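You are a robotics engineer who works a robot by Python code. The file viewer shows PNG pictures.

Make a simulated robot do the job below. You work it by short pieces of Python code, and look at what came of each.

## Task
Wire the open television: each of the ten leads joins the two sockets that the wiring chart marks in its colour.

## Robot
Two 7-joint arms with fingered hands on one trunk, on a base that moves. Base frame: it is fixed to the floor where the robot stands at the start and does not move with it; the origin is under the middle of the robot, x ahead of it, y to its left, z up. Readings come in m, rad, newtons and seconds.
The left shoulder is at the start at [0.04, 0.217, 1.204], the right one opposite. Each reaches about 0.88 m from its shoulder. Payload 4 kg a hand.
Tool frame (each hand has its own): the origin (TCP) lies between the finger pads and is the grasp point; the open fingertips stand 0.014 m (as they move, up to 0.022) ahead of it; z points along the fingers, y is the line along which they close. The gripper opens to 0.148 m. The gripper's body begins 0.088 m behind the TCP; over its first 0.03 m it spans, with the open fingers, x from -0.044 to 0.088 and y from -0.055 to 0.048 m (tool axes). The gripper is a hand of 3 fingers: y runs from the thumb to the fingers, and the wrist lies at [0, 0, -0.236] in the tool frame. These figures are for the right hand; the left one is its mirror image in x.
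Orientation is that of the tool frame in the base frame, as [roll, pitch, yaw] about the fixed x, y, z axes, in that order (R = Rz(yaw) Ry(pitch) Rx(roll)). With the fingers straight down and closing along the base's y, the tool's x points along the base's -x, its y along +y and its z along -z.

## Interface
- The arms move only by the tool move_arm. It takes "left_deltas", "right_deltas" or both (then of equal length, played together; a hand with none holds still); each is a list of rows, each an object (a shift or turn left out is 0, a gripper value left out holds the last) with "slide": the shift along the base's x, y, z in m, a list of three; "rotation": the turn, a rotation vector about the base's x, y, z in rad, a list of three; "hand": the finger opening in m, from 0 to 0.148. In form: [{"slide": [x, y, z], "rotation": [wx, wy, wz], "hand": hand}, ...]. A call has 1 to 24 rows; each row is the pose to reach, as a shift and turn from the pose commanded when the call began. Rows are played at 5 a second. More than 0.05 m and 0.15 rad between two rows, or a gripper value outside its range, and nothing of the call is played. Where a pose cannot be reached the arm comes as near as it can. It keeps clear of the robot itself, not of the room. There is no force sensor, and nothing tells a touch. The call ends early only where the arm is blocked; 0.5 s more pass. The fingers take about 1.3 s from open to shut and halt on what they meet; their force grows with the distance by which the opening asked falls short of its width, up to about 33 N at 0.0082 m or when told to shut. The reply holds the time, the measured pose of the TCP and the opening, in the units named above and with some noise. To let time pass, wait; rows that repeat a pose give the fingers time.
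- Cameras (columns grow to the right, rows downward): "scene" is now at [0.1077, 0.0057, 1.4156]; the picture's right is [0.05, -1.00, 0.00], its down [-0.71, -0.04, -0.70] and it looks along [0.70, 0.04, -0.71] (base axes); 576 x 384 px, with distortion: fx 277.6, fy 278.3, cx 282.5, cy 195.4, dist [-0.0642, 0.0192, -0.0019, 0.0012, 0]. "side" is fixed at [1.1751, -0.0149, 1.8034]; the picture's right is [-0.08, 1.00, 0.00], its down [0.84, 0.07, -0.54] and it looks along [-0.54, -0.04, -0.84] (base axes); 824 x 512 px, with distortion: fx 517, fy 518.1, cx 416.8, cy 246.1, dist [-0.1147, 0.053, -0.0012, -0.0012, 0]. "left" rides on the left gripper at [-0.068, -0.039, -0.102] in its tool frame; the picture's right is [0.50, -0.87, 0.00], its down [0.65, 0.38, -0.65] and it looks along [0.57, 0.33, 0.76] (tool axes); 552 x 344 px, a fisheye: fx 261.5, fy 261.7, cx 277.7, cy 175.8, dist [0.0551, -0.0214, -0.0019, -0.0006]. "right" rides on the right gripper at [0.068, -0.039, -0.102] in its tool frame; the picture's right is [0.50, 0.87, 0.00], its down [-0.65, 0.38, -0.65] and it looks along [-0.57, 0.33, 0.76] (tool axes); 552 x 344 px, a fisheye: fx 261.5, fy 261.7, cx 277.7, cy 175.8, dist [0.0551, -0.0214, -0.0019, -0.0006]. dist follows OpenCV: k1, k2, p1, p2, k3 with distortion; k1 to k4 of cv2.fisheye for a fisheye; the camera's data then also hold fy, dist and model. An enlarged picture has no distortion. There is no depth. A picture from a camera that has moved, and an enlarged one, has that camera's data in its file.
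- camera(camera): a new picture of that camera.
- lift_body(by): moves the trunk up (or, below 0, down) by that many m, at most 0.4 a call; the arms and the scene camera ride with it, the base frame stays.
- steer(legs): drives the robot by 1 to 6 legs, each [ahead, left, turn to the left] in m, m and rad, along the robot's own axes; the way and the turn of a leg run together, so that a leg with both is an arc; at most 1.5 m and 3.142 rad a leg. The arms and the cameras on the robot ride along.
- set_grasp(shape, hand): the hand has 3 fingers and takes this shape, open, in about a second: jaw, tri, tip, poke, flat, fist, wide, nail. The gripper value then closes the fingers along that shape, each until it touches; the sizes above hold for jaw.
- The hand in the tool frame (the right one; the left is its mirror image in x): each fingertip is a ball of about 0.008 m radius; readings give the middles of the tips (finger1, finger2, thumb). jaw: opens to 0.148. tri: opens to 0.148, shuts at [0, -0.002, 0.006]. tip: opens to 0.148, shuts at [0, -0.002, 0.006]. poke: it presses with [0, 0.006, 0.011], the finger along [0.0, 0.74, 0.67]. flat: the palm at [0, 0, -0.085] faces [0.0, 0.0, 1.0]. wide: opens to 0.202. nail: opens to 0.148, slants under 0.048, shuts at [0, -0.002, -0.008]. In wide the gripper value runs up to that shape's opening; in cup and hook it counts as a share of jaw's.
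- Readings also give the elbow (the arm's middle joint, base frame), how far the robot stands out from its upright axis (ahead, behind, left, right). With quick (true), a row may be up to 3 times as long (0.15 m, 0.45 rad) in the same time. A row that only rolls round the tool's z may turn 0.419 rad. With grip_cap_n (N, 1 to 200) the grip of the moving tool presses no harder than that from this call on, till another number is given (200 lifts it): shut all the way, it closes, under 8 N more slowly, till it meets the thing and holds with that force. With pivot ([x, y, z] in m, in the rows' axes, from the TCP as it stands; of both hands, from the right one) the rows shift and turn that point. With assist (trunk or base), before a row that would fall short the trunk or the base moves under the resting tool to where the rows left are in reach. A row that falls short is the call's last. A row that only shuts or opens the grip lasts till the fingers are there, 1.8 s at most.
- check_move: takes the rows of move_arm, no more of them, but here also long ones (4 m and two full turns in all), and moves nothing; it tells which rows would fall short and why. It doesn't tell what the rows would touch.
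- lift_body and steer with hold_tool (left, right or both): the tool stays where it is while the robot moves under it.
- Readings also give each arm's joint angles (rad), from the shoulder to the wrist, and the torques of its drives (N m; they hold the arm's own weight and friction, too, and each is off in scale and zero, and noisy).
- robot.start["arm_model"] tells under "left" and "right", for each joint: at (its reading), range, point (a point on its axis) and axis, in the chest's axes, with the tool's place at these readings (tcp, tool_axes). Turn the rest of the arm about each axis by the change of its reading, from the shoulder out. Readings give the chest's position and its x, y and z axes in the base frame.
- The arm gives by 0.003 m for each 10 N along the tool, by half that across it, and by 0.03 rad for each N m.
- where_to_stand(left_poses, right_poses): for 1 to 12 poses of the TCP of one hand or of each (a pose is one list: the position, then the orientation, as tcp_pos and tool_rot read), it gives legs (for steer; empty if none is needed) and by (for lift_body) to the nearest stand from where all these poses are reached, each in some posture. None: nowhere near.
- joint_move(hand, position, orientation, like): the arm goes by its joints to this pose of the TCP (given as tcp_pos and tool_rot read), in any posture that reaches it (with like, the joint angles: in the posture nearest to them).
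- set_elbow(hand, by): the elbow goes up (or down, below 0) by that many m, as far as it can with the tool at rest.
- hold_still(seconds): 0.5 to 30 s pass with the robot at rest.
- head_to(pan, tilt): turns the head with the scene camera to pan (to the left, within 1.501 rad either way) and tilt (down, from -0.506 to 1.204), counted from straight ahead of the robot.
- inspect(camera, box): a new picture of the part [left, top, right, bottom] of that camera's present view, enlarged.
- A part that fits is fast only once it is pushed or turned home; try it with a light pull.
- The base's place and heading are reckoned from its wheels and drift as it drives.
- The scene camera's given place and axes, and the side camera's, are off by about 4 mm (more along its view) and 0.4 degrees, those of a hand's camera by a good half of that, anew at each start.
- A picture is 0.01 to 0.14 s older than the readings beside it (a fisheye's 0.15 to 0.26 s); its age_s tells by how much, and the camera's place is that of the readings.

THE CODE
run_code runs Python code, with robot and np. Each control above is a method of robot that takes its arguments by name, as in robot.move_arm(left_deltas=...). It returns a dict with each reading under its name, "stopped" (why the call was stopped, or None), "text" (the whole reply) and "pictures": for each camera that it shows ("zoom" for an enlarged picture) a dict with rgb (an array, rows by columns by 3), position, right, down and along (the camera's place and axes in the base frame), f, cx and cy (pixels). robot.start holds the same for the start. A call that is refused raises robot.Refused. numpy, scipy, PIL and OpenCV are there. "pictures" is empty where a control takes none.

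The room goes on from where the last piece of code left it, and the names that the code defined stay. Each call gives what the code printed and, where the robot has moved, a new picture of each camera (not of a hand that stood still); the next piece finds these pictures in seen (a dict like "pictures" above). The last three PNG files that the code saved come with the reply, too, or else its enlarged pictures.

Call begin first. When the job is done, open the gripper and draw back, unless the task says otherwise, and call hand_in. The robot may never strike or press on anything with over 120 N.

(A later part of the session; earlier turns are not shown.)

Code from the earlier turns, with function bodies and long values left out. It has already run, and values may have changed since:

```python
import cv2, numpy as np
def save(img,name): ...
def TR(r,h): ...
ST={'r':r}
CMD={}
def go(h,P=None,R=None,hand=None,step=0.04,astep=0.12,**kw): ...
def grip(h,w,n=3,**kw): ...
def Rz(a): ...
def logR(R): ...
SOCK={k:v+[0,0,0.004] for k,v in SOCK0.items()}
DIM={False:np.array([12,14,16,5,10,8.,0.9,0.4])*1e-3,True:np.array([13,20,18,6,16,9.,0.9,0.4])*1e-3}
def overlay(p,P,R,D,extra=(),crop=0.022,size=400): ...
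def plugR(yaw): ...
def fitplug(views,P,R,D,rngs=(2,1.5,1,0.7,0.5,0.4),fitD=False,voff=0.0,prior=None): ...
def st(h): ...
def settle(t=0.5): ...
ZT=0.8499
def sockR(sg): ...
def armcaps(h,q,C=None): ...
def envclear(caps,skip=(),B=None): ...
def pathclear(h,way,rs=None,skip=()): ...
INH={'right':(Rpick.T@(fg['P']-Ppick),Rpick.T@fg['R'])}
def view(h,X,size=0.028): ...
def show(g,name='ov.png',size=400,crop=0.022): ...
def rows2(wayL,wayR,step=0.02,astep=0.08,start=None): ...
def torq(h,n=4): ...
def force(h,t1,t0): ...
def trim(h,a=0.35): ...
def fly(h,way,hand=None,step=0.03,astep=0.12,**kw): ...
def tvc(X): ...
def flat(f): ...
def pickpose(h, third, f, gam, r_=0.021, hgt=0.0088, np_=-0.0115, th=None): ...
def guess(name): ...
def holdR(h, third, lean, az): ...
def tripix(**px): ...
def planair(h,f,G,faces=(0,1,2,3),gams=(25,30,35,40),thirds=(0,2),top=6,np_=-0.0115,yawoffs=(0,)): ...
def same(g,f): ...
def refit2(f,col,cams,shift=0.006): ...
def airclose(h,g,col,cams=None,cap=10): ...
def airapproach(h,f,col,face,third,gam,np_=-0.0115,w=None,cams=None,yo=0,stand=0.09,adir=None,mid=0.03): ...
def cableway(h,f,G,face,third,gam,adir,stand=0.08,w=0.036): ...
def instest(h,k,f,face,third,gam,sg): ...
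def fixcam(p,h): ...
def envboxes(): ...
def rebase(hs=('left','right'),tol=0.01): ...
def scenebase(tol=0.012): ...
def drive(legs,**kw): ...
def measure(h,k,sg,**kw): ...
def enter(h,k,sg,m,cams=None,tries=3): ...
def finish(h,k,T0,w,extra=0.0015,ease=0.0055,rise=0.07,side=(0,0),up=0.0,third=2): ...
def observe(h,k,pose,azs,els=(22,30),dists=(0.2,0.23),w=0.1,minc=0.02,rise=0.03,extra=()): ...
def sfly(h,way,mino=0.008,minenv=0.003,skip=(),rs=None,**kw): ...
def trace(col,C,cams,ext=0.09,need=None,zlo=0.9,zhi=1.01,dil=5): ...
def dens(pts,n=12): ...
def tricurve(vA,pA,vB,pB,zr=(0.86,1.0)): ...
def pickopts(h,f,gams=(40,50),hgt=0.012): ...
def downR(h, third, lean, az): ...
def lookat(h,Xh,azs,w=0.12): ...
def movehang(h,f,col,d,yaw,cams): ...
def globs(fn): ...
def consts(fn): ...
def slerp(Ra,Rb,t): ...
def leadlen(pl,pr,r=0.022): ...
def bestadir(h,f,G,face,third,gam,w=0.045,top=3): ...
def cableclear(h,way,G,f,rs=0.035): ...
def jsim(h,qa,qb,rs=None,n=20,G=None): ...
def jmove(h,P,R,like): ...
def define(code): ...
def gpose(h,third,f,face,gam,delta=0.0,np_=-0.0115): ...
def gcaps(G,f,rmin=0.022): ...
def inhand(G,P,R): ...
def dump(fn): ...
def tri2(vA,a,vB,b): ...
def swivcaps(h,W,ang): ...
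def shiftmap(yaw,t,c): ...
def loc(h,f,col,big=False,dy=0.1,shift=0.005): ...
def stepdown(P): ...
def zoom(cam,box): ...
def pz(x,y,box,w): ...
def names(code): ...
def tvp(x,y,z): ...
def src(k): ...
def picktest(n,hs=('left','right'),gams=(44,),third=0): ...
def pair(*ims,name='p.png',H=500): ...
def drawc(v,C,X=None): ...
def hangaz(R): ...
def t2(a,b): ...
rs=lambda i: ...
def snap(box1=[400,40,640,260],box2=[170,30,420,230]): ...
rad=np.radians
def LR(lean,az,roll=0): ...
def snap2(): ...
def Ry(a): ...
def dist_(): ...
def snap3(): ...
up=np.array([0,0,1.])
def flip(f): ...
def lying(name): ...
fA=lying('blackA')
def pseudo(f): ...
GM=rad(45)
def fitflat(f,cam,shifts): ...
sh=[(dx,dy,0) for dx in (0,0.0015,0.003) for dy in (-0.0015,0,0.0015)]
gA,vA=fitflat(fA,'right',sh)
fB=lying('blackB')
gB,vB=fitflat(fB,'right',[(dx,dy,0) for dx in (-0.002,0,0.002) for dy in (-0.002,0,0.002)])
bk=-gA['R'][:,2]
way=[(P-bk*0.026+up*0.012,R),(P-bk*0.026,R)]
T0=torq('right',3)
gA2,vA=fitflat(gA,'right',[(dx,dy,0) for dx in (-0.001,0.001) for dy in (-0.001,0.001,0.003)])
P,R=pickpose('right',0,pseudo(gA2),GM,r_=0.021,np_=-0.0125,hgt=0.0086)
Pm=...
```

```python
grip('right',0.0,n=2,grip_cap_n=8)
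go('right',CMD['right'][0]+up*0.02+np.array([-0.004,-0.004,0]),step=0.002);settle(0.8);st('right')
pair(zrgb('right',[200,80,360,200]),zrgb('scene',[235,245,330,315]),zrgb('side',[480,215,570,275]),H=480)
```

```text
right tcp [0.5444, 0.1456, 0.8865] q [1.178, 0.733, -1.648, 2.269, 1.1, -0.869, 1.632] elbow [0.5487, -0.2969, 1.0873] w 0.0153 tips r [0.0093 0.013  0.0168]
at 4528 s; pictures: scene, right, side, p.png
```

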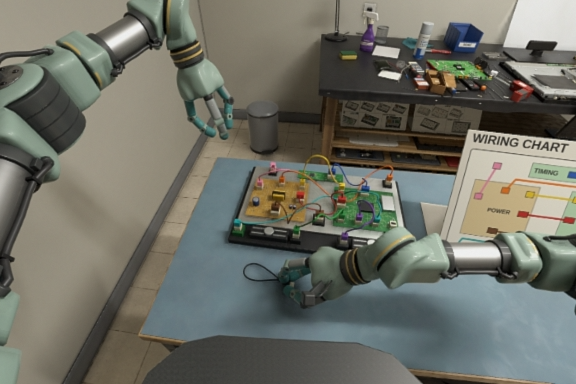

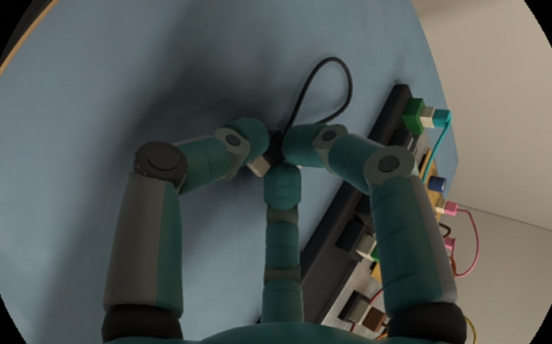

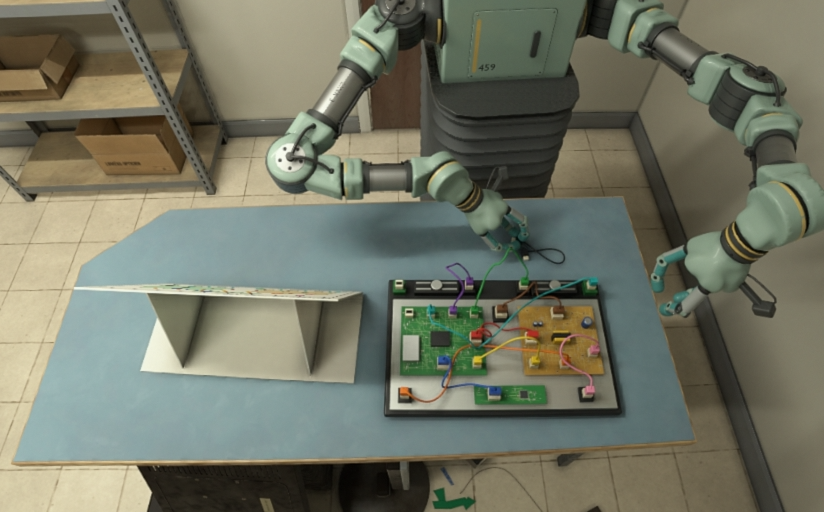

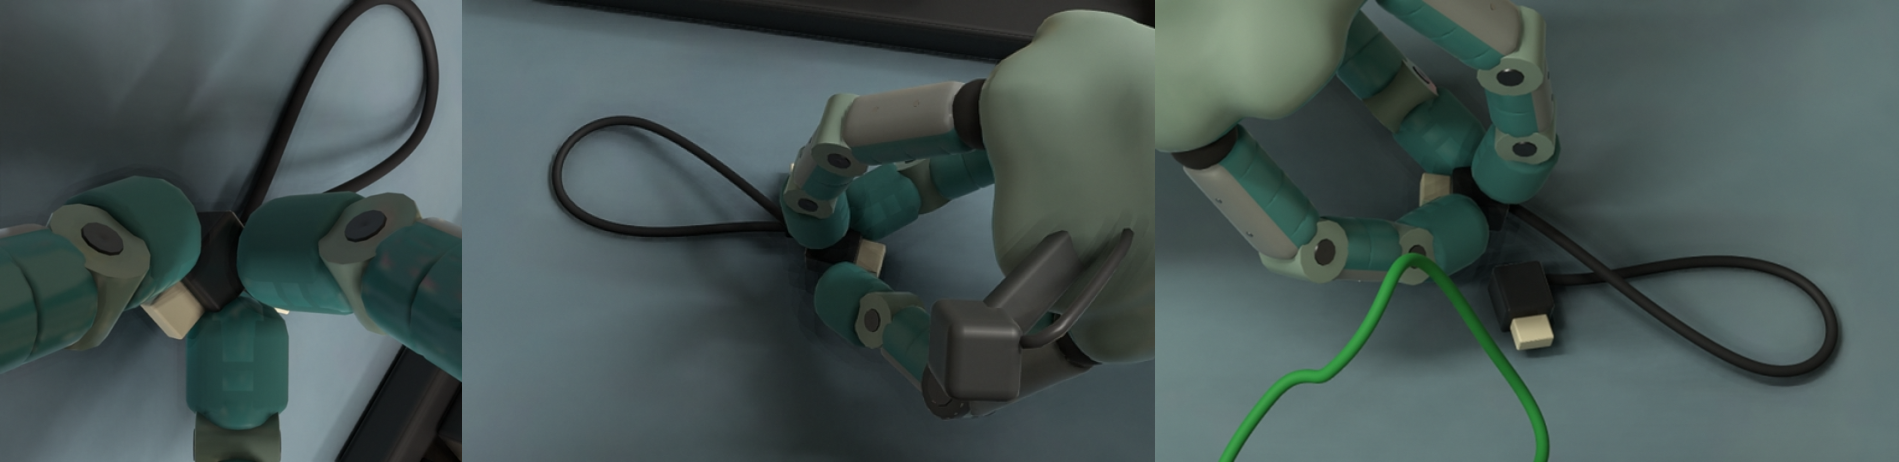

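```python
R0=CMD['right'][1];ims=[]
for Pn in (np.array([0.55,0.14,0.99]),np.array([0.56,0.13,1.11])):
    print(armok('right',[(Pn,R0)]));ok=run1('right',[(Pn,R0)],step=0.005)
    ims.append(snap([420,130,640,290],[220,130,420,320]))
    if not ok: break
save(np.vstack(ims),'p.png')
```

```text
[ 1.4577  0.7627 -1.6064  2.3548  1.4077 -0.9321  1.678 ]
right tcp [0.5505, 0.1395, 0.991] q [1.457, 0.768, -1.597, 2.368, 1.412, -0.941, 1.681] elbow [0.561, -0.3056, 1.1691] w 0.0154 tips r [0.0093 0.0143 0.0168]
[ 1.7727  0.7937 -1.5243  2.3089  1.8765 -0.991   1.5794]
right tcp [0.5593, 0.1292, 1.1106] q [1.772, 0.803, -1.51, 2.325, 1.881, -1.0, 1.592] elbow [0.5529, -0.3184, 1.256] w 0.0155 tips r [0.0093 0.0143 0.0168]
at 4567 s; pictures: scene, right, side, p.png
```

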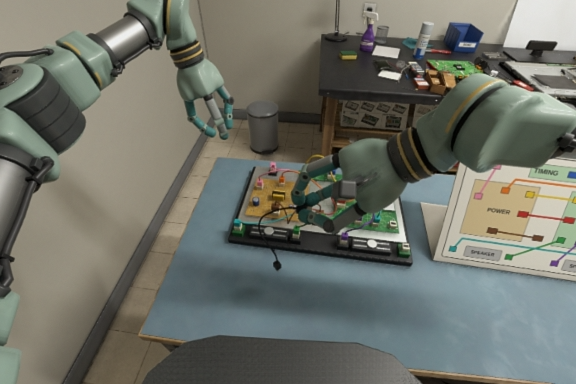

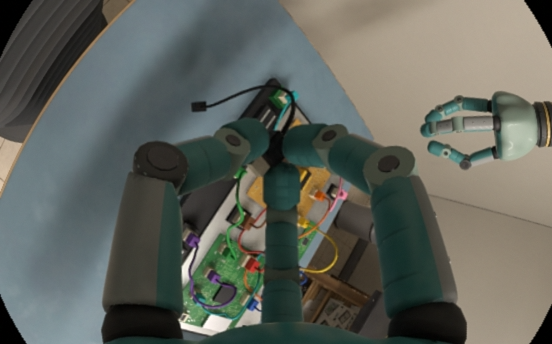

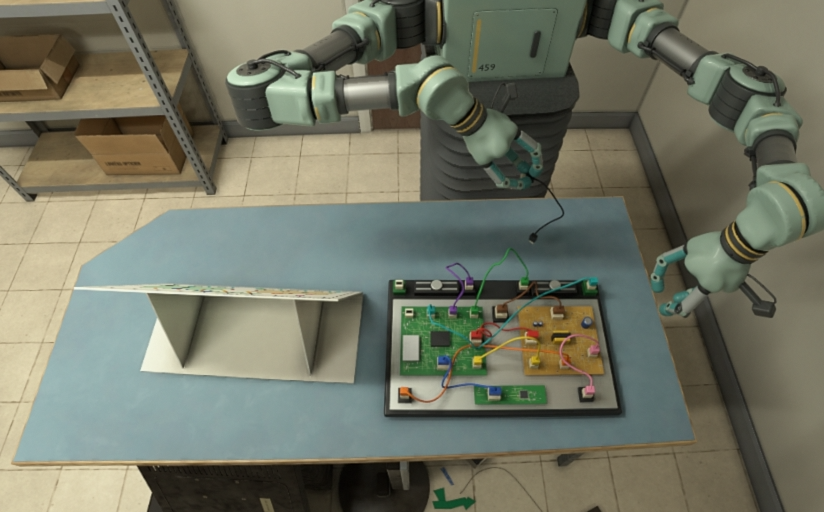

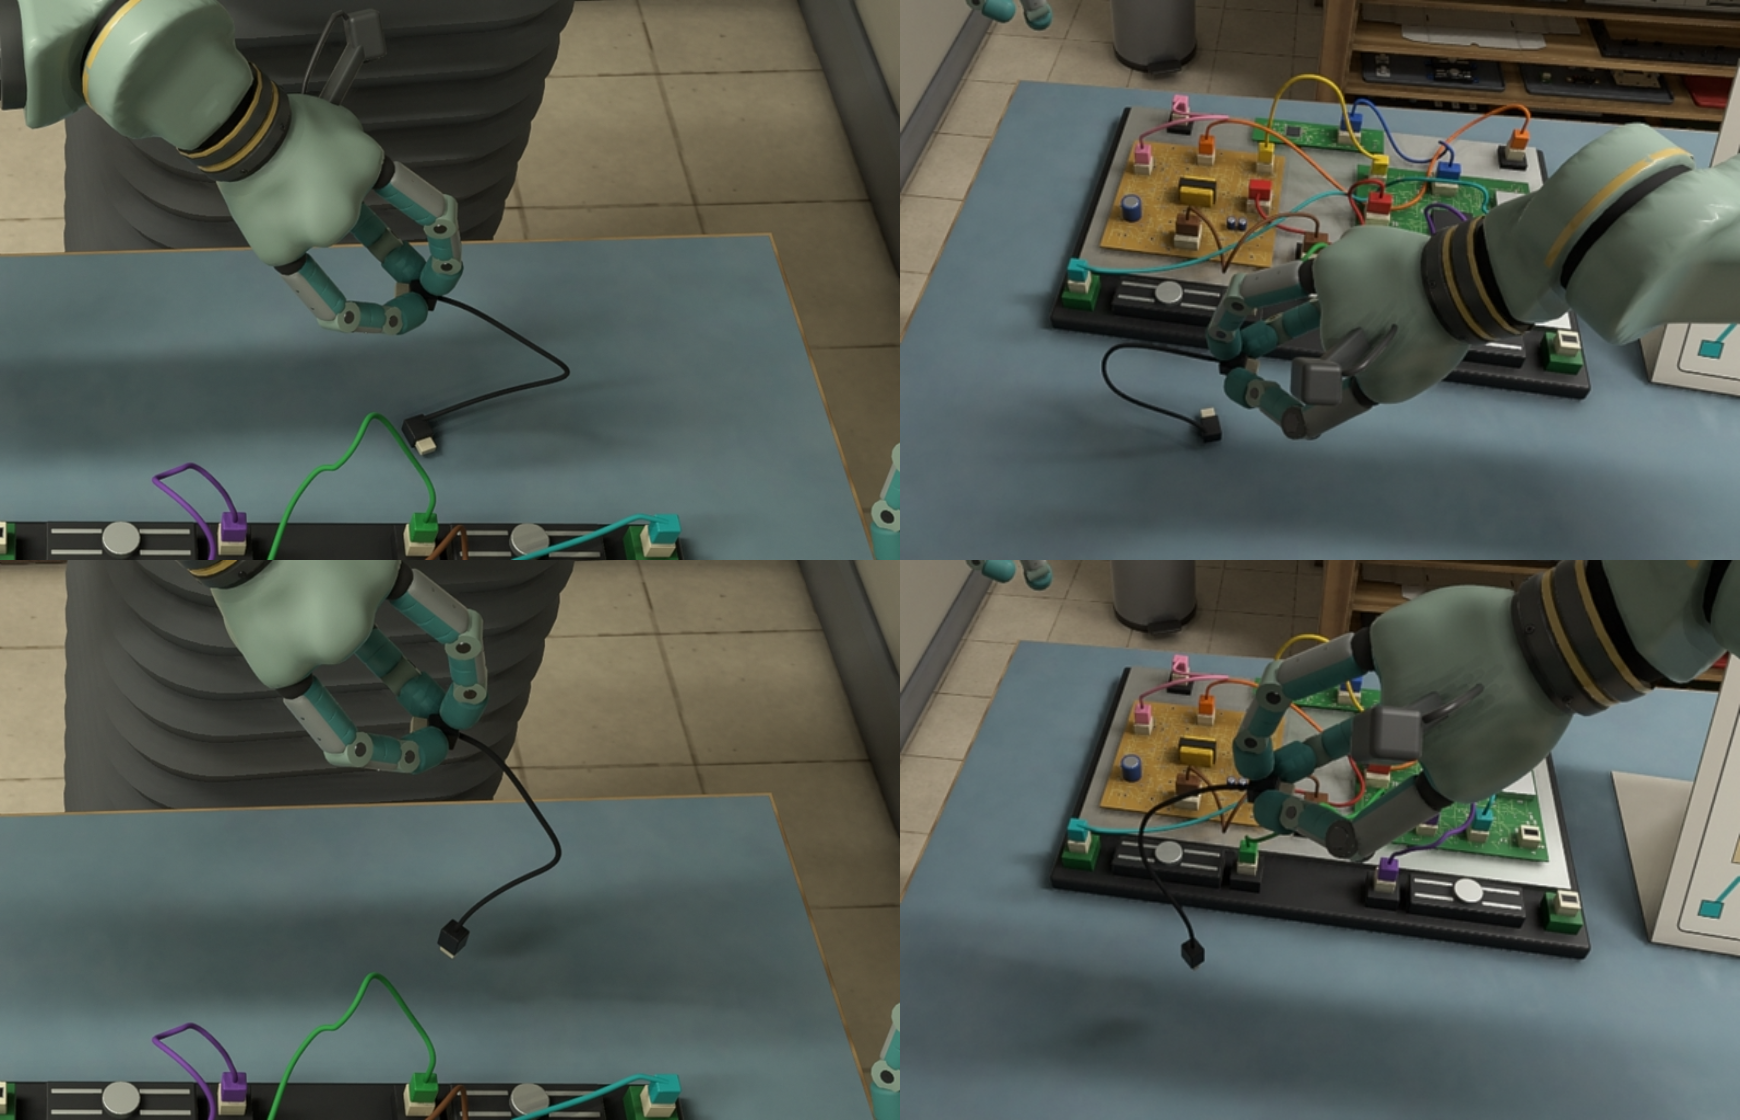

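```python
x,y,hd=ST['r']['robot x, y, heading'];print(x,y,hd)
def legto(X,Y,H):
    x,y,hd=ST['r']['robot x, y, heading'];d=Rz(hd).T@np.array([X-x,Y-y,0]);return (d[0],d[1],H-hd,0)
for S_ in [(0.165,0.02,0.05),(0.165,0.0,0.09),(0.165,-0.03,0.1),(0.165,0.03,0.0),(0.165,-0.06,0.15)]:
  with standat(*legto(*S_)):
    s=str(S_)
    for h,k,face,third in (('right','black1',1,2),('left','black2',3,0)):
        fs=dict(P=SOCK[k],R=sockR(1),D=DIM[False]);P,R=gpose(h,third,fs,face,rad(19),0)
        S=[q for q in iksols(h,P,R,False) if (q[5]>0)==(h=='left') and elbowz(h,q)[2]>1.1]
        s+=' | %s %s'%(h,(S[0].round(2),round(margin(h,S[0]),2),round(envclear(armcaps(h,S[0]))[0],3)) if S else None)
    print(s)
```

```text
0.168 0.078 0.184
(0.165, 0.02, 0.05) | right (array([ 1.45,  0.11, -1.53,  0.65,  2.44, -2.23, -1.83]), 0.43, 0.03) | left (array([ 1.44, -0.13, -1.63,  1.44, -2.61,  1.85,  2.08]), 0.25, 0.164)
(0.165, 0.0, 0.09) | right (array([ 1.45,  0.14, -1.51,  0.7 ,  2.43, -2.23, -1.76]), 0.43, 0.027) | left (array([ 1.41, -0.12, -1.59,  1.47, -2.66,  1.89,  2.03]), 0.2, 0.164)
(0.165, -0.03, 0.1) | right (array([ 1.44,  0.07, -1.48,  0.63,  2.41, -2.24, -1.75]), 0.45, 0.027) | left (array([ 1.8 , -0.15, -2.08,  1.55, -2.03,  1.26,  2.44]), 0.25, 0.164)
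(0.165, 0.03, 0.0) | right (array([ 1.46,  0.02, -1.54,  0.51,  2.43, -2.24, -1.92]), 0.42, 0.033) | left (array([ 1.44, -0.1 , -1.62,  1.45, -2.62,  1.87,  2.11]), 0.24, 0.164)
(0.165, -0.06, 0.15) | right (array([ 1.43,  0.09, -1.45,  0.65,  2.4 , -2.25, -1.69]), 0.46, 0.024) | left (array([ 1.79, -0.13, -2.07,  1.58, -2.06,  1.26,  2.41]), 0.28, 0.164)
at 4567 s; pictures: none, as the robot has not moved
```

```python
P0,R0=CMD['right'];Pt=np.array([0.63,0.10,1.27])
for az in (-95,-110):
  for ln in (42,):
    Rt=holdR('right',0,rad(ln),rad(az))
    for lg in (False,True):
        way=[(np.r_[(P0+(Pt-P0)*t)[:2],1.25 if t<1 else Pt[2]],rotpath(R0,Rt,t,lg)) for t in (0.05,0.3,0.55,0.8,1)];q=armok('right',way)
        print(az,ln,int(np.degrees(rollof(R0,Rt,lg))),None if q is None else q.round(2),(Rt@-INH['right'][1][:,2]).round(2))
        if q is not None and az==-95: WAY=way
print(ev(rows2([CMD['left']]*5,WAY,step=0.03,astep=0.2)))
```

```text
-95 42 -179 [ 1.62  0.55 -0.73  1.81  2.5  -2.03 -1.34] [-0.   -0.05 -1.  ]
-95 42 180 None [-0.   -0.05 -1.  ]
-110 42 -168 [ 1.71  0.6  -0.85  1.94  2.34 -1.92 -1.09] [-0.01 -0.05 -1.  ]
-110 42 191 None [-0.01 -0.05 -1.  ]
{'env': (0.1623, 'plug_pink1'), 'hands': 0.2389, 'dist': 0, 'arm': (0.1874, 'chartbk'), 'body': 0.155, 'ikleft': True, 'qleft': array([ 1.72,  0.36, -1.51,  0.8 , -1.99,  2.03, -0.75]), 'ikright': True, 'qright': array([ 1.62,  0.55, -0.74,  1.81,  2.5 , -2.03, -1.34]), 'L': 0.0, 'th': 0, 'loops': 0.142}
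at 4567 s; pictures: none, as the robot has not moved
```

```python
ok=run1('right',WAY,step=0.008,astep=0.05);settle(1.0)
if ok:
    lg=legto(0.165,0.025,0.09);print(lg)
    drive([[float(lg[0]),float(lg[1]),float(lg[2])]]);setsh();settle(2.0);print(ST['r']['robot x, y, heading']);st('left');st('right')
    rebase(hs=('left',),tol=0.02);rebase(hs=('left',),tol=0.015)
save(snap([380,80,640,330],[190,40,440,260]),'p.png')
```

```text
right tcp [0.6303, 0.0991, 1.2703] q [1.625, 0.562, -0.737, 1.826, 2.503, -2.021, -1.337] elbow [0.5916, -0.2466, 1.2384] w 0.0154 tips r [0.0093 0.0143 0.016 ]
(np.float64(-0.012646424906797706), np.float64(-0.05155645388384199), -0.094, 0)
None [] [0.1637, 0.0221, 0.086] [0.1677, 0.0291, 1.2]
[0.1637, 0.0219, 0.086]
left tcp [0.7886, 0.2495, 1.0779] q [1.728, 0.375, -1.506, 0.836, -1.993, 2.033, -0.733] elbow [0.5185, 0.3812, 1.2578] w 0.0262 tips r [0.0212 0.0213 0.0211]
right tcp [0.6237, 0.003, 1.2699] q [1.625, 0.56, -0.737, 1.827, 2.503, -2.021, -1.337] elbow [0.5526, -0.3361, 1.2398] w 0.0154 tips r [0.0093 0.0143 0.016 ]
left [(120, 175), (146, 115), (60, 150), (140, 52), (100, 150)] 0.032 [ 0.2959 -0.6338  0.2444  3.619   2.3417 -3.6354]
map shift [ 0.2017 -0.1477  0.    ] 3.635487259008707
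left [(120, 175), (146, 115), (60, 150), (140, 52), (100, 150)] 0.047 [ 0.3068 -0.5609  0.2014  2.7336  1.8637  0.1864]
map shift [0.0543 0.0319 0.    ] -0.1864099234840922
at 4645 s; pictures: scene, right, left, side, p.png
```

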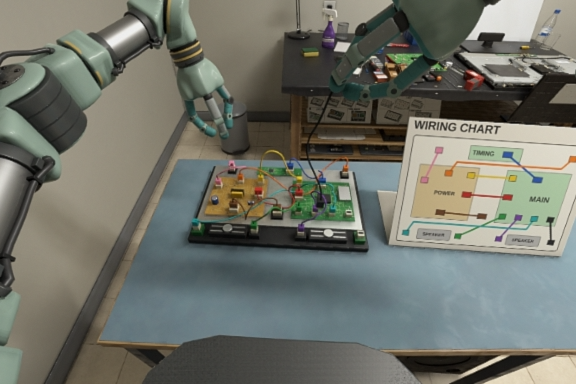

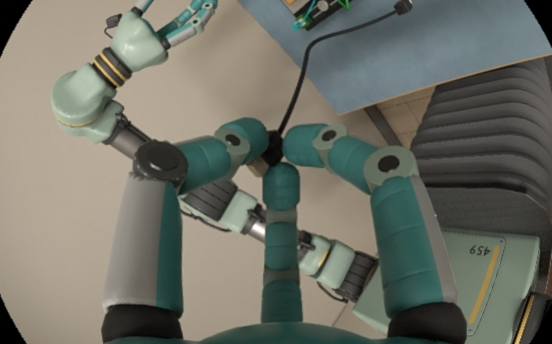

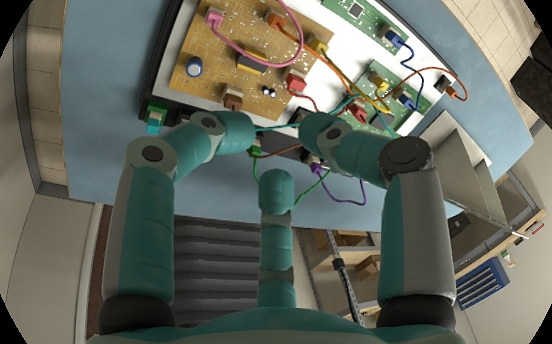

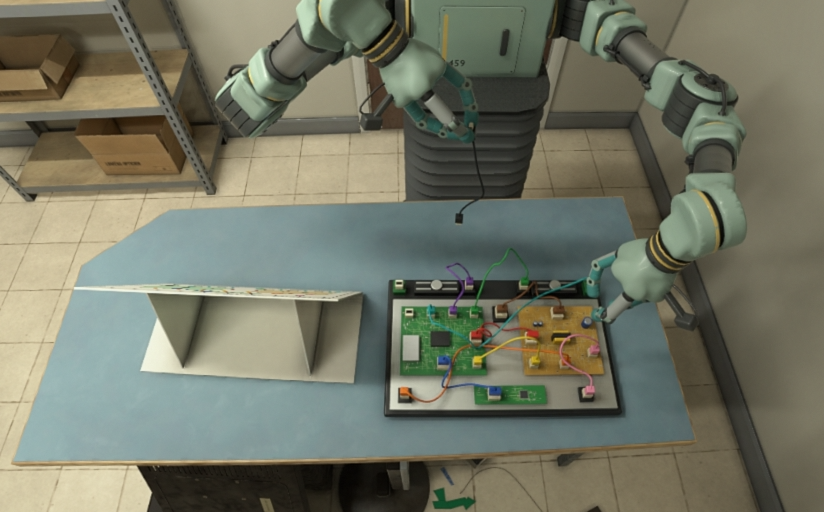

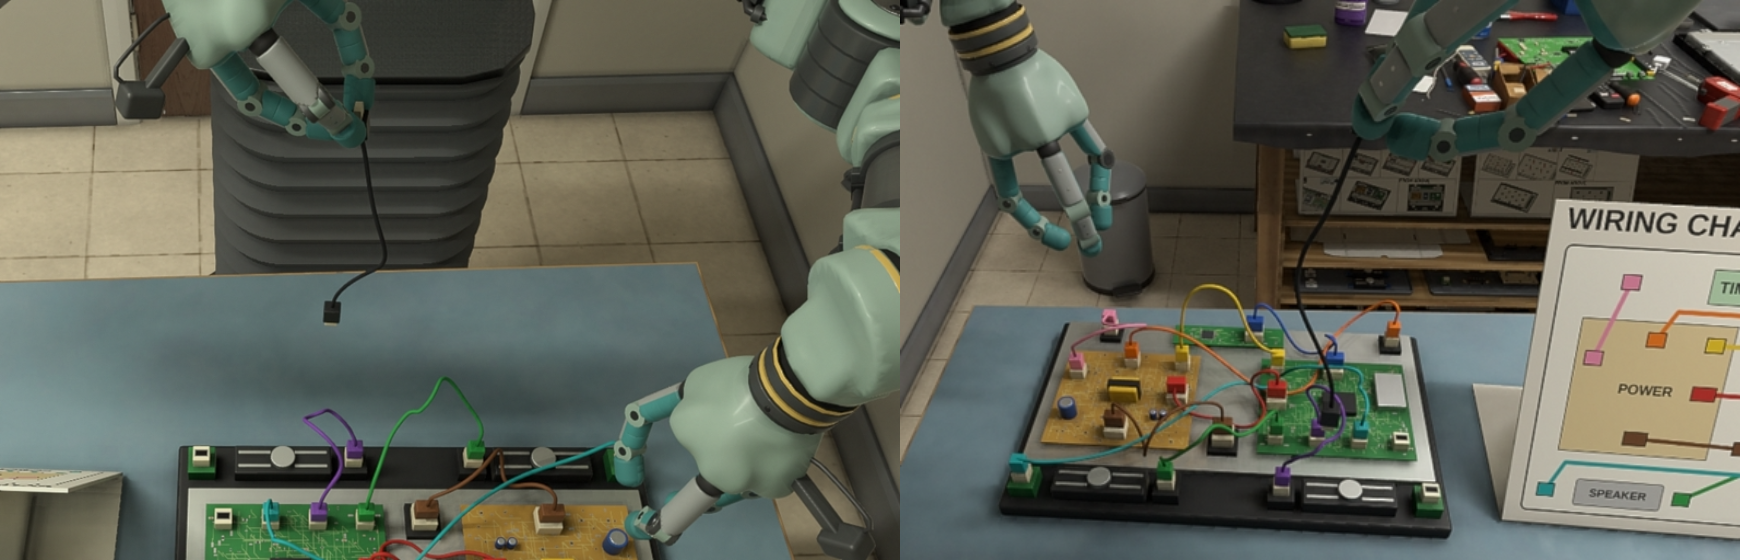

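```python
vS=zoom('side',[420,120,520,230]);vC=zoom('scene',[280,85,370,215])
pair(vS['rgb'],vC['rgb'],H=600);print(vS['rgb'].shape,vC['rgb'].shape)
X0=tripix(side=(459,218),scene=(324,203))
ff=findhang('black',X0,amp=0.3);show(ff)
```

```text
(511, 824, 3) (384, 576, 3)
tri [0.6207 0.0109 1.0467] [2.7 2.7]
('left', 'side', 'scene')
P [0.6209 0.0145 1.0376] n [ 0.0037  0.0257 -0.9997] w [0.0347 0.9991 0.0259] inl 182/260 rms 0.063 [-0.3048 -0.1465  0.0636 -0.0373 -0.3688 -0.1646  0.3421  0.5158  0.1025]
at 4645 s; pictures: p.png, ov.png
```

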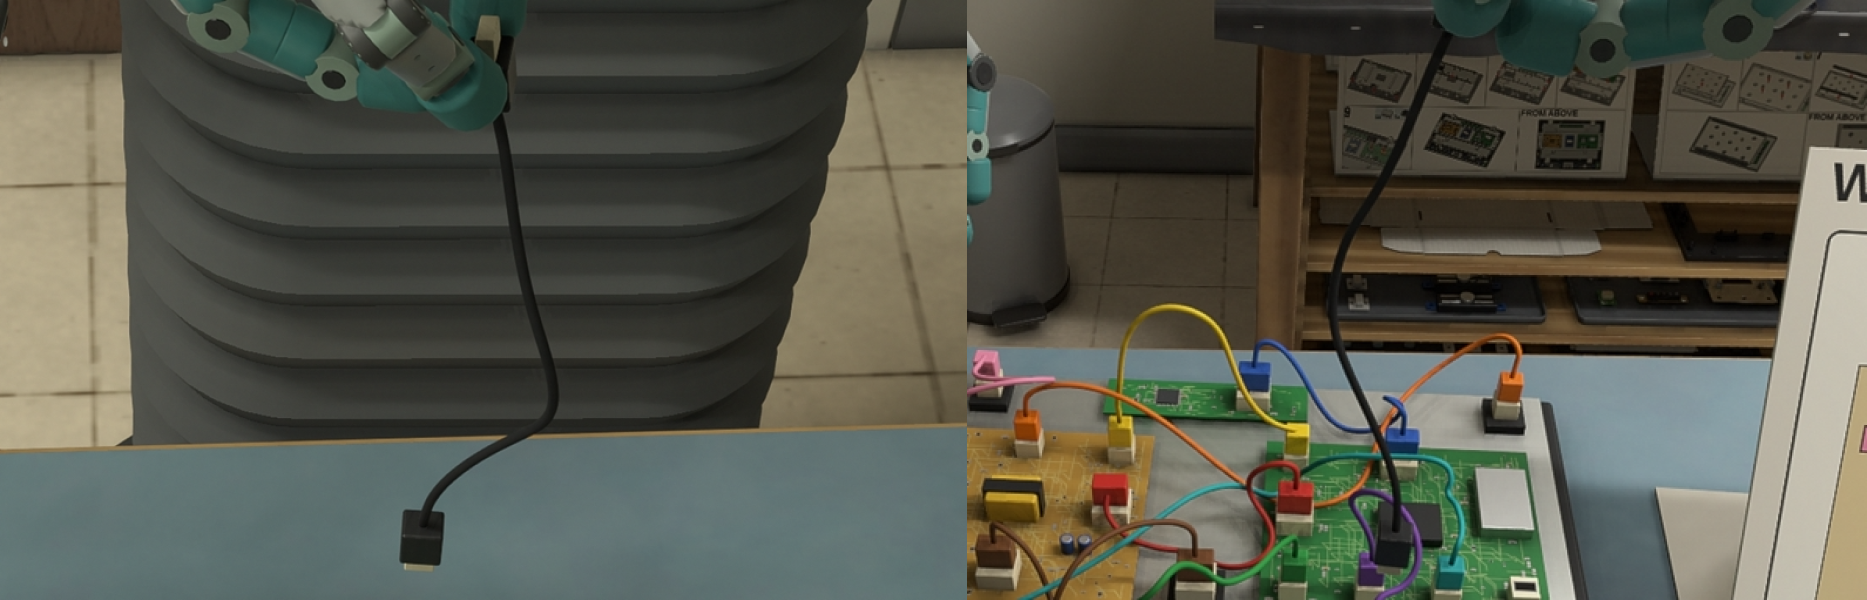

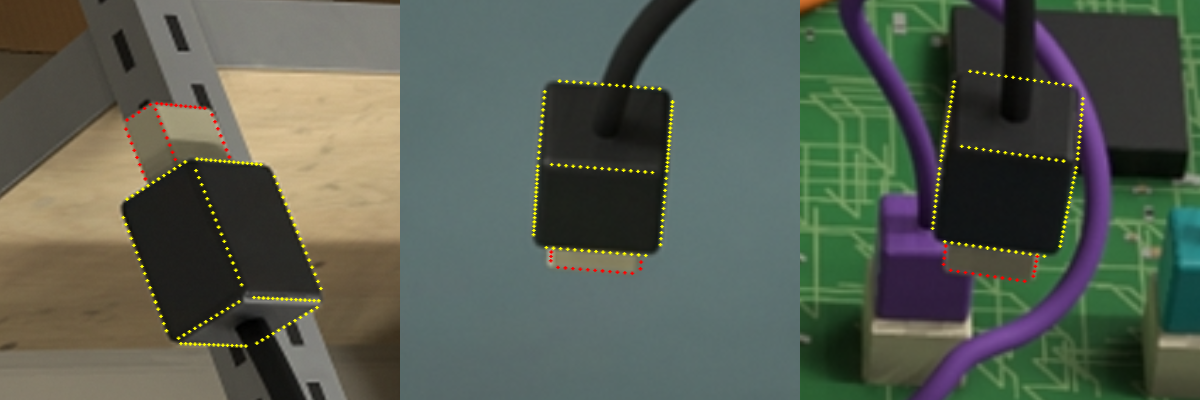

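```python
pa=np.array([(425,520),(437,485),(470,460),(520,438),(548,418),(552,385),(535,325),(520,255),(510,185),(499,115)])/1.1735
pb=(np.array([(1396,530),(1394,480),(1380,440),(1355,385),(1338,345),(1334,300),(1345,245),(1385,175),(1420,100),(1445,38)])-[967,0])/1.5625
G=tricurve2(vS,pa,vC,pb);G=G-G[0]+(ff['P']-0.017*ff['R'][:,2]);print(((G-ff['P'])*1000).round().astype(int).tolist())
G=np.array(dens(G,n=2)) if False else G
gtable('left',ff,G,gams=(18,22,26),thirds=(0,))
```

```text
length 0.213 [(-52, -79, 1050), (-54, -76, 1070), (-46, -69, 1089), (-39, -59, 1108), (-33, -50, 1127), (-28, -49, 1148), (-23, -54, 1169), (-29, -59, 1187), (-34, -64, 1206), (-40, -69, 1225), (-45, -73, 1247)]
[[0, 0, 17], [-2, 3, 36], [5, 9, 56], [11, 20, 74], [17, 29, 93], [22, 31, 115], [27, 27, 135], [22, 21, 153], [17, 15, 173], [11, 11, 192], [6, 6, 213]]
face 0 third 0 az   87   g18 cab -23.9 oth  7.8 gap 1  g22 cab -20.3 oth 23.2 gap 1  g26 cab -16.0 oth 38.6 gap 0
face 1 third 0 az   -1   g18 cab -14.7 oth -21.4 gap 2  g22 cab -9.3 oth -4.6 gap 0  g26 cab -4.5 oth 12.0 gap 0
face 2 third 0 az  -91   g18 cab 21.6 oth -58.7 gap 0  g22 cab 21.3 oth -42.6 gap 0  g26 cab 20.9 oth -26.1 gap 0
face 3 third 0 az  177   g18 cab 11.0 oth -13.1 gap 0  g22 cab 14.0 oth  3.1 gap 0  g26 cab 17.3 oth 19.6 gap 0
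at 4645 s; pictures: none, as the robot has not moved
```

```python
src('moveholder')
out=plan2('left',ff,G,'black2',-175,gams=(24,26),thirds=(0,),yaws=(0,15),spots=((0.70,0.10),(0.70,0.04),(0.75,0.06),(0.66,0.12)),partner='black1')
```

```text
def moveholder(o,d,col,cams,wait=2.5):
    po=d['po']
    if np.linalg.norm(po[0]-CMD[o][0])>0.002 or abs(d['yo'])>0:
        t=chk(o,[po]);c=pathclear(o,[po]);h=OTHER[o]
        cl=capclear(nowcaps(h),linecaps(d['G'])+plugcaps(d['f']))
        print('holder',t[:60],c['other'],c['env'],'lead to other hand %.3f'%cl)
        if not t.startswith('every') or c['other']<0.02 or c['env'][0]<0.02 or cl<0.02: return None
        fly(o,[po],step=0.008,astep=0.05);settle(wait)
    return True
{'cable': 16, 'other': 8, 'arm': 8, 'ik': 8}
at 4645 s; pictures: none, as the robot has not moved
```

```python
Rt=holdR('right',0,rad(68),rad(-90));way=[(np.array([0.70,0.03,1.25]),Rt)]
print(armok('right',way),pathclear('right',way))
print(run1('right',way,step=0.008,astep=0.04));settle(3.0)
vS=zoom('side',[430,150,560,290]);vC=zoom('scene',[250,80,350,215])
pair(vS['rgb'],vC['rgb'],H=600)
```

```text
[ 1.2314  0.3752 -0.3579  1.5863  2.3235 -1.8798 -1.8953] {'ik': True, 'env': (0.1344, 'chart'), 'other': 0.2007, 'arm': (0.1371, 'chartbk'), 'q': array([ 1.23,  0.38, -0.36,  1.59,  2.32, -1.88, -1.9 ])}
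right tcp [0.6998, 0.0279, 1.2508] q [1.239, 0.393, -0.372, 1.604, 2.335, -1.861, -1.895] elbow [0.563, -0.2873, 1.115] w 0.0153 tips r [0.0093 0.0137 0.0157]
True
at 4660 s; pictures: scene, right, side, p.png
```

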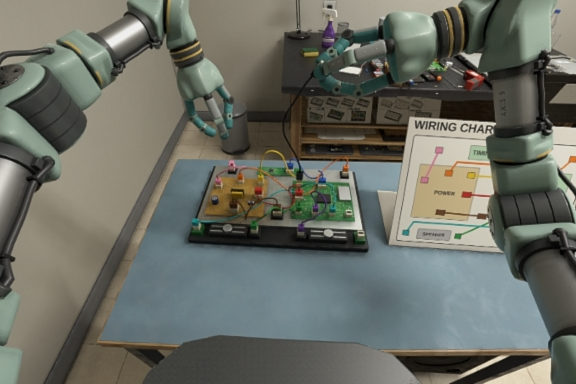

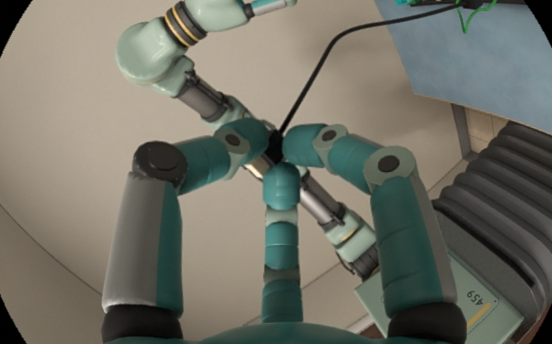

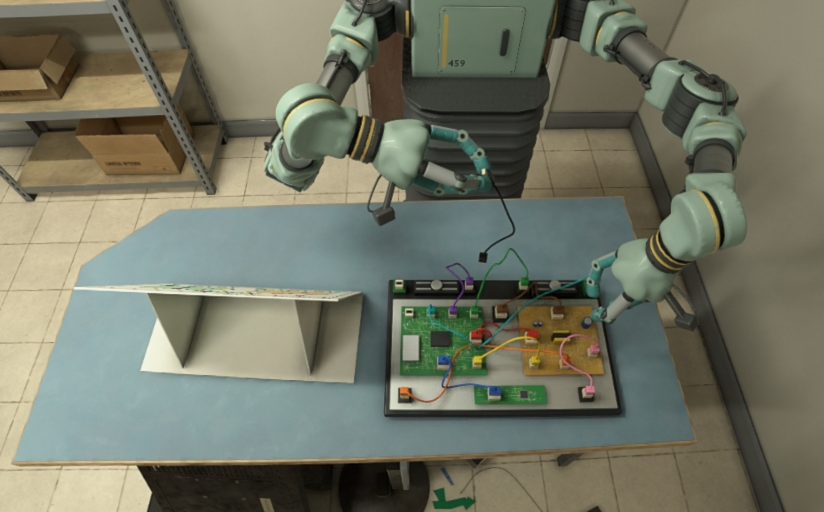

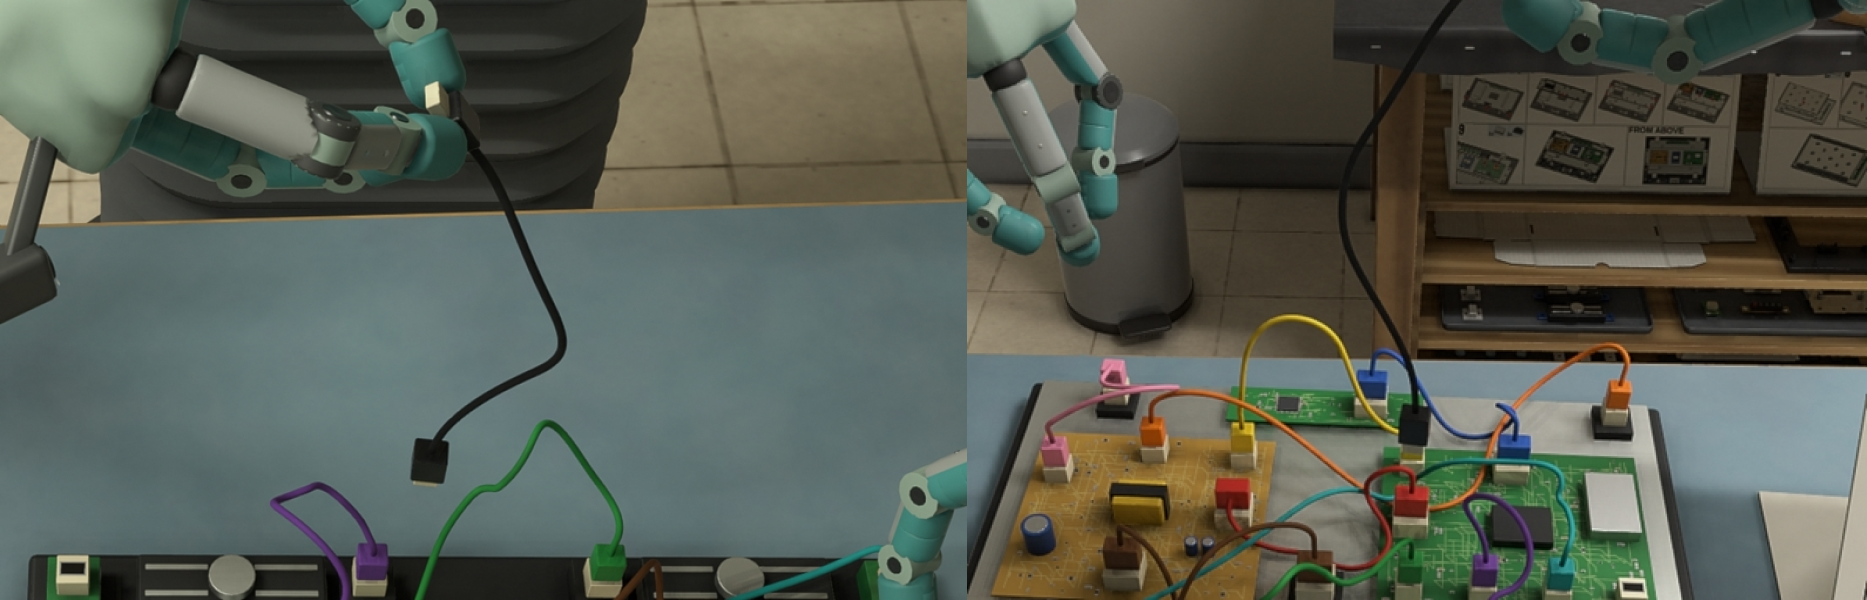

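```python
for n in ['findhang','tripix','tricurve2','gtable','plan2','mkd']:
    try:
        print(src(n))
    except Exception as e:
        print(n,'ERR',e)
```

```text
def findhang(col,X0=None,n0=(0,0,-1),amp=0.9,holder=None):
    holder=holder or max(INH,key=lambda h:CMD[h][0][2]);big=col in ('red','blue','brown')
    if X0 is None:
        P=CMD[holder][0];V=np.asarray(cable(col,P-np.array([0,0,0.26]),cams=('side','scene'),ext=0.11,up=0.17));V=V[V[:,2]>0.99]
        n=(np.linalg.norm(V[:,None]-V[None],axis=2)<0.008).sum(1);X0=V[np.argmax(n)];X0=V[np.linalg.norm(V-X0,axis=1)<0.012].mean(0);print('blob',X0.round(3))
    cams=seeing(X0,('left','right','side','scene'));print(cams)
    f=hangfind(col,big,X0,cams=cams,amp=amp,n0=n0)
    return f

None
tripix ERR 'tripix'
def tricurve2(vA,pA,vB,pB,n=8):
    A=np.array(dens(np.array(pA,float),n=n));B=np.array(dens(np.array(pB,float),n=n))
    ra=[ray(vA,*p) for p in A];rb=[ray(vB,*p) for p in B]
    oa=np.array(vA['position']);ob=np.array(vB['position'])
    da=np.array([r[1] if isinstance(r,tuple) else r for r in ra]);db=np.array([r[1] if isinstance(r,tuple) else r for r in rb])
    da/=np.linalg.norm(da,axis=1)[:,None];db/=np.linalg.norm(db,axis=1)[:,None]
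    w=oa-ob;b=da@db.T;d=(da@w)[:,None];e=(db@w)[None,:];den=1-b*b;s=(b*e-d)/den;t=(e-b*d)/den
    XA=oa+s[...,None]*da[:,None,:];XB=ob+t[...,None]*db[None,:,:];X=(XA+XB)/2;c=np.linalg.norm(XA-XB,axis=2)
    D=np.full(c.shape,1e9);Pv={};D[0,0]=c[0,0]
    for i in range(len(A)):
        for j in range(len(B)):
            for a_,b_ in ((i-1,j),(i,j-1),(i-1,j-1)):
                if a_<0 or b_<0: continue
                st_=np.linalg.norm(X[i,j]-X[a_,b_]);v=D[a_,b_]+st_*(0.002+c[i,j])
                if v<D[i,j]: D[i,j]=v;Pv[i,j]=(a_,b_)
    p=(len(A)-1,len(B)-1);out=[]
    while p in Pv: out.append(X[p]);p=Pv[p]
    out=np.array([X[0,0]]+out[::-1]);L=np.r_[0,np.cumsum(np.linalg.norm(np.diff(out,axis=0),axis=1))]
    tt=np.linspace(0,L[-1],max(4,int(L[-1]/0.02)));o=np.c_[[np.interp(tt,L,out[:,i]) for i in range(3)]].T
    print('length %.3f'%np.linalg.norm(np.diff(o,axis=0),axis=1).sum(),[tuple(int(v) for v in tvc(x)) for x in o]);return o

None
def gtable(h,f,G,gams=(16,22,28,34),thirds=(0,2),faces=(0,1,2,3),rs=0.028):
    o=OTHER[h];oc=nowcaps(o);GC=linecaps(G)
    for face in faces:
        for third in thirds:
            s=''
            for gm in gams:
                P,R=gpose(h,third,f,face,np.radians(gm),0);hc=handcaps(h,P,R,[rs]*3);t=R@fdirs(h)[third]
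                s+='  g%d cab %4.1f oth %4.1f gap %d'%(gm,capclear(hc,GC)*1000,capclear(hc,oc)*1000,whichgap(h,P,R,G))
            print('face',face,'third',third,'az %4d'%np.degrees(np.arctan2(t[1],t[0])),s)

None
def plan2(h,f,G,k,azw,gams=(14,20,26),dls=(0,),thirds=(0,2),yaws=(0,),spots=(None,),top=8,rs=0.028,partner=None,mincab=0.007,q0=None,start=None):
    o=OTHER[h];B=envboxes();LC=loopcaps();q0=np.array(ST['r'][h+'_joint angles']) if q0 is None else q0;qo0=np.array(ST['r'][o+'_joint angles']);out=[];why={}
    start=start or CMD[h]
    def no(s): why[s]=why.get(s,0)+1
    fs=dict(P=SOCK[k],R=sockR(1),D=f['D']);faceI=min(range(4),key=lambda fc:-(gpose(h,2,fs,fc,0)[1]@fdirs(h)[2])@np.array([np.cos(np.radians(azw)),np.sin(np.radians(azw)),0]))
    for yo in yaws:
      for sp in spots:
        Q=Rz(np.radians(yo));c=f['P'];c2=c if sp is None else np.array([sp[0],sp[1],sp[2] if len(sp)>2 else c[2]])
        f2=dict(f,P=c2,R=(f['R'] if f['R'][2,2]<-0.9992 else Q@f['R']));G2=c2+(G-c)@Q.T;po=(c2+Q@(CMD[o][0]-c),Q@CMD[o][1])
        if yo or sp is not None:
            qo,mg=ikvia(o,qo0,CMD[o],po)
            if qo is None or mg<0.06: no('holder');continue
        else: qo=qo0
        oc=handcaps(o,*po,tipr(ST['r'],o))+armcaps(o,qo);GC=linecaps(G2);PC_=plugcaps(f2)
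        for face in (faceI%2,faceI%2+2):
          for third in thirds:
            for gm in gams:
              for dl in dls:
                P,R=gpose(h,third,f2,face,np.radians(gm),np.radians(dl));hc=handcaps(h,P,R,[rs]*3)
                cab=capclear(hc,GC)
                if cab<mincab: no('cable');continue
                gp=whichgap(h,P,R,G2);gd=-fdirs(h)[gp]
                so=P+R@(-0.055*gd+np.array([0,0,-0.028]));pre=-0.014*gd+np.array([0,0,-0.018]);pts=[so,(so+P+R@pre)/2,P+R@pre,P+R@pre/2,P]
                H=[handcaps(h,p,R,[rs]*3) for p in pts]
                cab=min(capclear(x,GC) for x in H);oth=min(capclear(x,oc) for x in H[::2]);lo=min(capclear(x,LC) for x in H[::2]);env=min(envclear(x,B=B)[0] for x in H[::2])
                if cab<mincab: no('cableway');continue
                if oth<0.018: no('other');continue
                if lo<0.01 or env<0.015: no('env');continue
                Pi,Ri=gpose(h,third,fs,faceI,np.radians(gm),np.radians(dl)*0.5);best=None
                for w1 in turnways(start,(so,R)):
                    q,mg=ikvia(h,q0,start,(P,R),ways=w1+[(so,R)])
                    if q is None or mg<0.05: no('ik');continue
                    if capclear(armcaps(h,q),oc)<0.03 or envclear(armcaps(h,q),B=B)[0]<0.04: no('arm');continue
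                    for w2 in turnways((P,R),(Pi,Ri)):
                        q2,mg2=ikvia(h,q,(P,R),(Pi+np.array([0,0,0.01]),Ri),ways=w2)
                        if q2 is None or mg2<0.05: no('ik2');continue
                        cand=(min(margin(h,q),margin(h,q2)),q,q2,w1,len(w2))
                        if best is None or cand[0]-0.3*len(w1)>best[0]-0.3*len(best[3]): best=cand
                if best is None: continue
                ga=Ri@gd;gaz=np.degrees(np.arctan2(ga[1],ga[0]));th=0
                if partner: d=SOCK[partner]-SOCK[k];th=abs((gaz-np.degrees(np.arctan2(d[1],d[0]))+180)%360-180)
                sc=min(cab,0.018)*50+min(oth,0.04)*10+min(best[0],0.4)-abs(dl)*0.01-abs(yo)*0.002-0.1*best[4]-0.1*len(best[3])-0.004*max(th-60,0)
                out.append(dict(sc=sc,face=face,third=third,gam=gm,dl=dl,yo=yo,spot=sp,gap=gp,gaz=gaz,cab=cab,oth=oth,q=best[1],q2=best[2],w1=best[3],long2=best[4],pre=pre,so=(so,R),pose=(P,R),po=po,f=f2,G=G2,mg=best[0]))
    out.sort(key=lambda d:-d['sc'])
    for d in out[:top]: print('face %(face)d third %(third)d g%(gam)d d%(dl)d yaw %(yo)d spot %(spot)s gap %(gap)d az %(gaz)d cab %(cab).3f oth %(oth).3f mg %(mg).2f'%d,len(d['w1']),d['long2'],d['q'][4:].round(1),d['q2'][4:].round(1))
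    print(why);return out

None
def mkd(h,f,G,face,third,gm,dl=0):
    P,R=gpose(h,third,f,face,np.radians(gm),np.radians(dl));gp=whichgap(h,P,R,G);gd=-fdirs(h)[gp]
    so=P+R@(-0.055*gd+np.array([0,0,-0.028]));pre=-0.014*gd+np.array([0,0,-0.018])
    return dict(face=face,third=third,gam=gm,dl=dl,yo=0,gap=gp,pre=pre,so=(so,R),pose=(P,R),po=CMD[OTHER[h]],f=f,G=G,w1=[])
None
at 4660 s; pictures: none, as the robot has not moved
```

```python
import inspect as _i
for n in ['tostand','grab','gpose','whichgap','fdirs','holdR','downR']:
    try:
        src(n)
    except Exception as e:
        print(n,'ERR',e)
```

```text
(**px)
fdirs ERR 'fdirs'
holdR ERR 'holdR'
downR ERR 'downR'
at 4660 s; pictures: none, as the robot has not moved
```

```python
for n in ['planswap2','letgo','regrasp','refit2']:
    try:
        src(n)
    except Exception as e:
        print(n,'ERR',e)
```

```text
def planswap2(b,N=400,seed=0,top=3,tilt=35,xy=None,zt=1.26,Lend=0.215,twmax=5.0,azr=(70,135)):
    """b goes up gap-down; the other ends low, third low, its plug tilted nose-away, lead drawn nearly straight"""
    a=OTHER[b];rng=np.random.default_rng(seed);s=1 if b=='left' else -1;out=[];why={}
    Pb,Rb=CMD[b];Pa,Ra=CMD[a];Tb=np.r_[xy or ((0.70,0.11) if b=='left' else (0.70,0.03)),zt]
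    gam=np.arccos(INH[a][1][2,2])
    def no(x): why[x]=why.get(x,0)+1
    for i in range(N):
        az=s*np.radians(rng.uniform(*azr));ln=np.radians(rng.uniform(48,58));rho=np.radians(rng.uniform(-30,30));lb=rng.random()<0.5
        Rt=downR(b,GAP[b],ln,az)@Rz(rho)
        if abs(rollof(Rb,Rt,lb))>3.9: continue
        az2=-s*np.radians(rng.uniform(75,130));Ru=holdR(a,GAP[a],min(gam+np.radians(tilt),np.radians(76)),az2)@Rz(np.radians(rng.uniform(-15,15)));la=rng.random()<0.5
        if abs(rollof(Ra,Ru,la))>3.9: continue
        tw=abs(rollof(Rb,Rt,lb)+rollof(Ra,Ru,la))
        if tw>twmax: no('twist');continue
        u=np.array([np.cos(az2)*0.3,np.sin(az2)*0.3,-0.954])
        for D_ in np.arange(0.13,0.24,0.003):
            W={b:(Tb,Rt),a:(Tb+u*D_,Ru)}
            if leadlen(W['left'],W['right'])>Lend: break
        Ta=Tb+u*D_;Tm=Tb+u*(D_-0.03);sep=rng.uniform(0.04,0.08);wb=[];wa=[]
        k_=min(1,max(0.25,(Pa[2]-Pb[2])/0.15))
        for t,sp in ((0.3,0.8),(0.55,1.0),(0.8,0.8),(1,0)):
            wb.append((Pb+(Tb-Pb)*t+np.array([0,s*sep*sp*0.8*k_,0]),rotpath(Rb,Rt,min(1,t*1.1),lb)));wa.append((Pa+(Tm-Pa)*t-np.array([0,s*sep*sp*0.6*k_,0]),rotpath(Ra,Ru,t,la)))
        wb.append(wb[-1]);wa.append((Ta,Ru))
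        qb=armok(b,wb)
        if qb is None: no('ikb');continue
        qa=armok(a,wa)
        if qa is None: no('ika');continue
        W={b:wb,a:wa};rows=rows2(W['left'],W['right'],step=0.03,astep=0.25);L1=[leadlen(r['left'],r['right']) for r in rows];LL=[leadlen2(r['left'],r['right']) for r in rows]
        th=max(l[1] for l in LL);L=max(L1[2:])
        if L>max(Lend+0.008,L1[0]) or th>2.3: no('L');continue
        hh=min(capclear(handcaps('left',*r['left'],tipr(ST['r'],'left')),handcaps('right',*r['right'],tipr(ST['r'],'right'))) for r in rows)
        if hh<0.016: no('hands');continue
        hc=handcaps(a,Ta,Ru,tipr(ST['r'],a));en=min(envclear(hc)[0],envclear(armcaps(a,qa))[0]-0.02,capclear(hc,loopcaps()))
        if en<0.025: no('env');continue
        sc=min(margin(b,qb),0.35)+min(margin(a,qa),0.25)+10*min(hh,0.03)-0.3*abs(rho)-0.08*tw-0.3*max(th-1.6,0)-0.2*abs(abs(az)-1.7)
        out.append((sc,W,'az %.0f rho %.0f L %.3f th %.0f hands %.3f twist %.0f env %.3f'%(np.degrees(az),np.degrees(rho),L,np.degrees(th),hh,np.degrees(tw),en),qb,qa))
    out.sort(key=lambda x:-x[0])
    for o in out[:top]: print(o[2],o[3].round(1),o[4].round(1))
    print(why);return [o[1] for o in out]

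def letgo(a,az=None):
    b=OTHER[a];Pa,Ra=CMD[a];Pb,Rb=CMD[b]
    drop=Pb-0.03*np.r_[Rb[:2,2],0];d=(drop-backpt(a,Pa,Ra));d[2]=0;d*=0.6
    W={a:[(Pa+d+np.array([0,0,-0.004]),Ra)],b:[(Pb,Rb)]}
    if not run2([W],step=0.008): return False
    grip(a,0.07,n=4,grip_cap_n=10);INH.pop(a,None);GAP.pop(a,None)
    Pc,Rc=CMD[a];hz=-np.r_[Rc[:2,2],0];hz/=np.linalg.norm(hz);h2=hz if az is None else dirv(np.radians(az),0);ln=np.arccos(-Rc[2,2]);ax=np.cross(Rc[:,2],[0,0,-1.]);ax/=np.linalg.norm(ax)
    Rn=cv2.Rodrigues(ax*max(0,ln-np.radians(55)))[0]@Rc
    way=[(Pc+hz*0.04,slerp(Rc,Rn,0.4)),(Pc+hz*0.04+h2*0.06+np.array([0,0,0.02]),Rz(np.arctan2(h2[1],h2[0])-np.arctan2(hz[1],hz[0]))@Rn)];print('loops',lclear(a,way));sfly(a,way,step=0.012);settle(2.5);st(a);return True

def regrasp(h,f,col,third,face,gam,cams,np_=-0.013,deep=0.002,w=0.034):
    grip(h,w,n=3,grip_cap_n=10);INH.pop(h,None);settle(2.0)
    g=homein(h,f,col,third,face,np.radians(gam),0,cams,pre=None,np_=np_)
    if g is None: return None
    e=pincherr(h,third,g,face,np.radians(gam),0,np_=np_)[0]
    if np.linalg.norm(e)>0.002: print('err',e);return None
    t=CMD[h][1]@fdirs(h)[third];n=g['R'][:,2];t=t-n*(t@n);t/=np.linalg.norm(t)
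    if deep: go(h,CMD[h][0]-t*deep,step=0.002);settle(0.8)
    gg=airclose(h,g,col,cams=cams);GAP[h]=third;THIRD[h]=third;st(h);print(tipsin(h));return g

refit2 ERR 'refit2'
at 4660 s; pictures: none, as the robot has not moved
```

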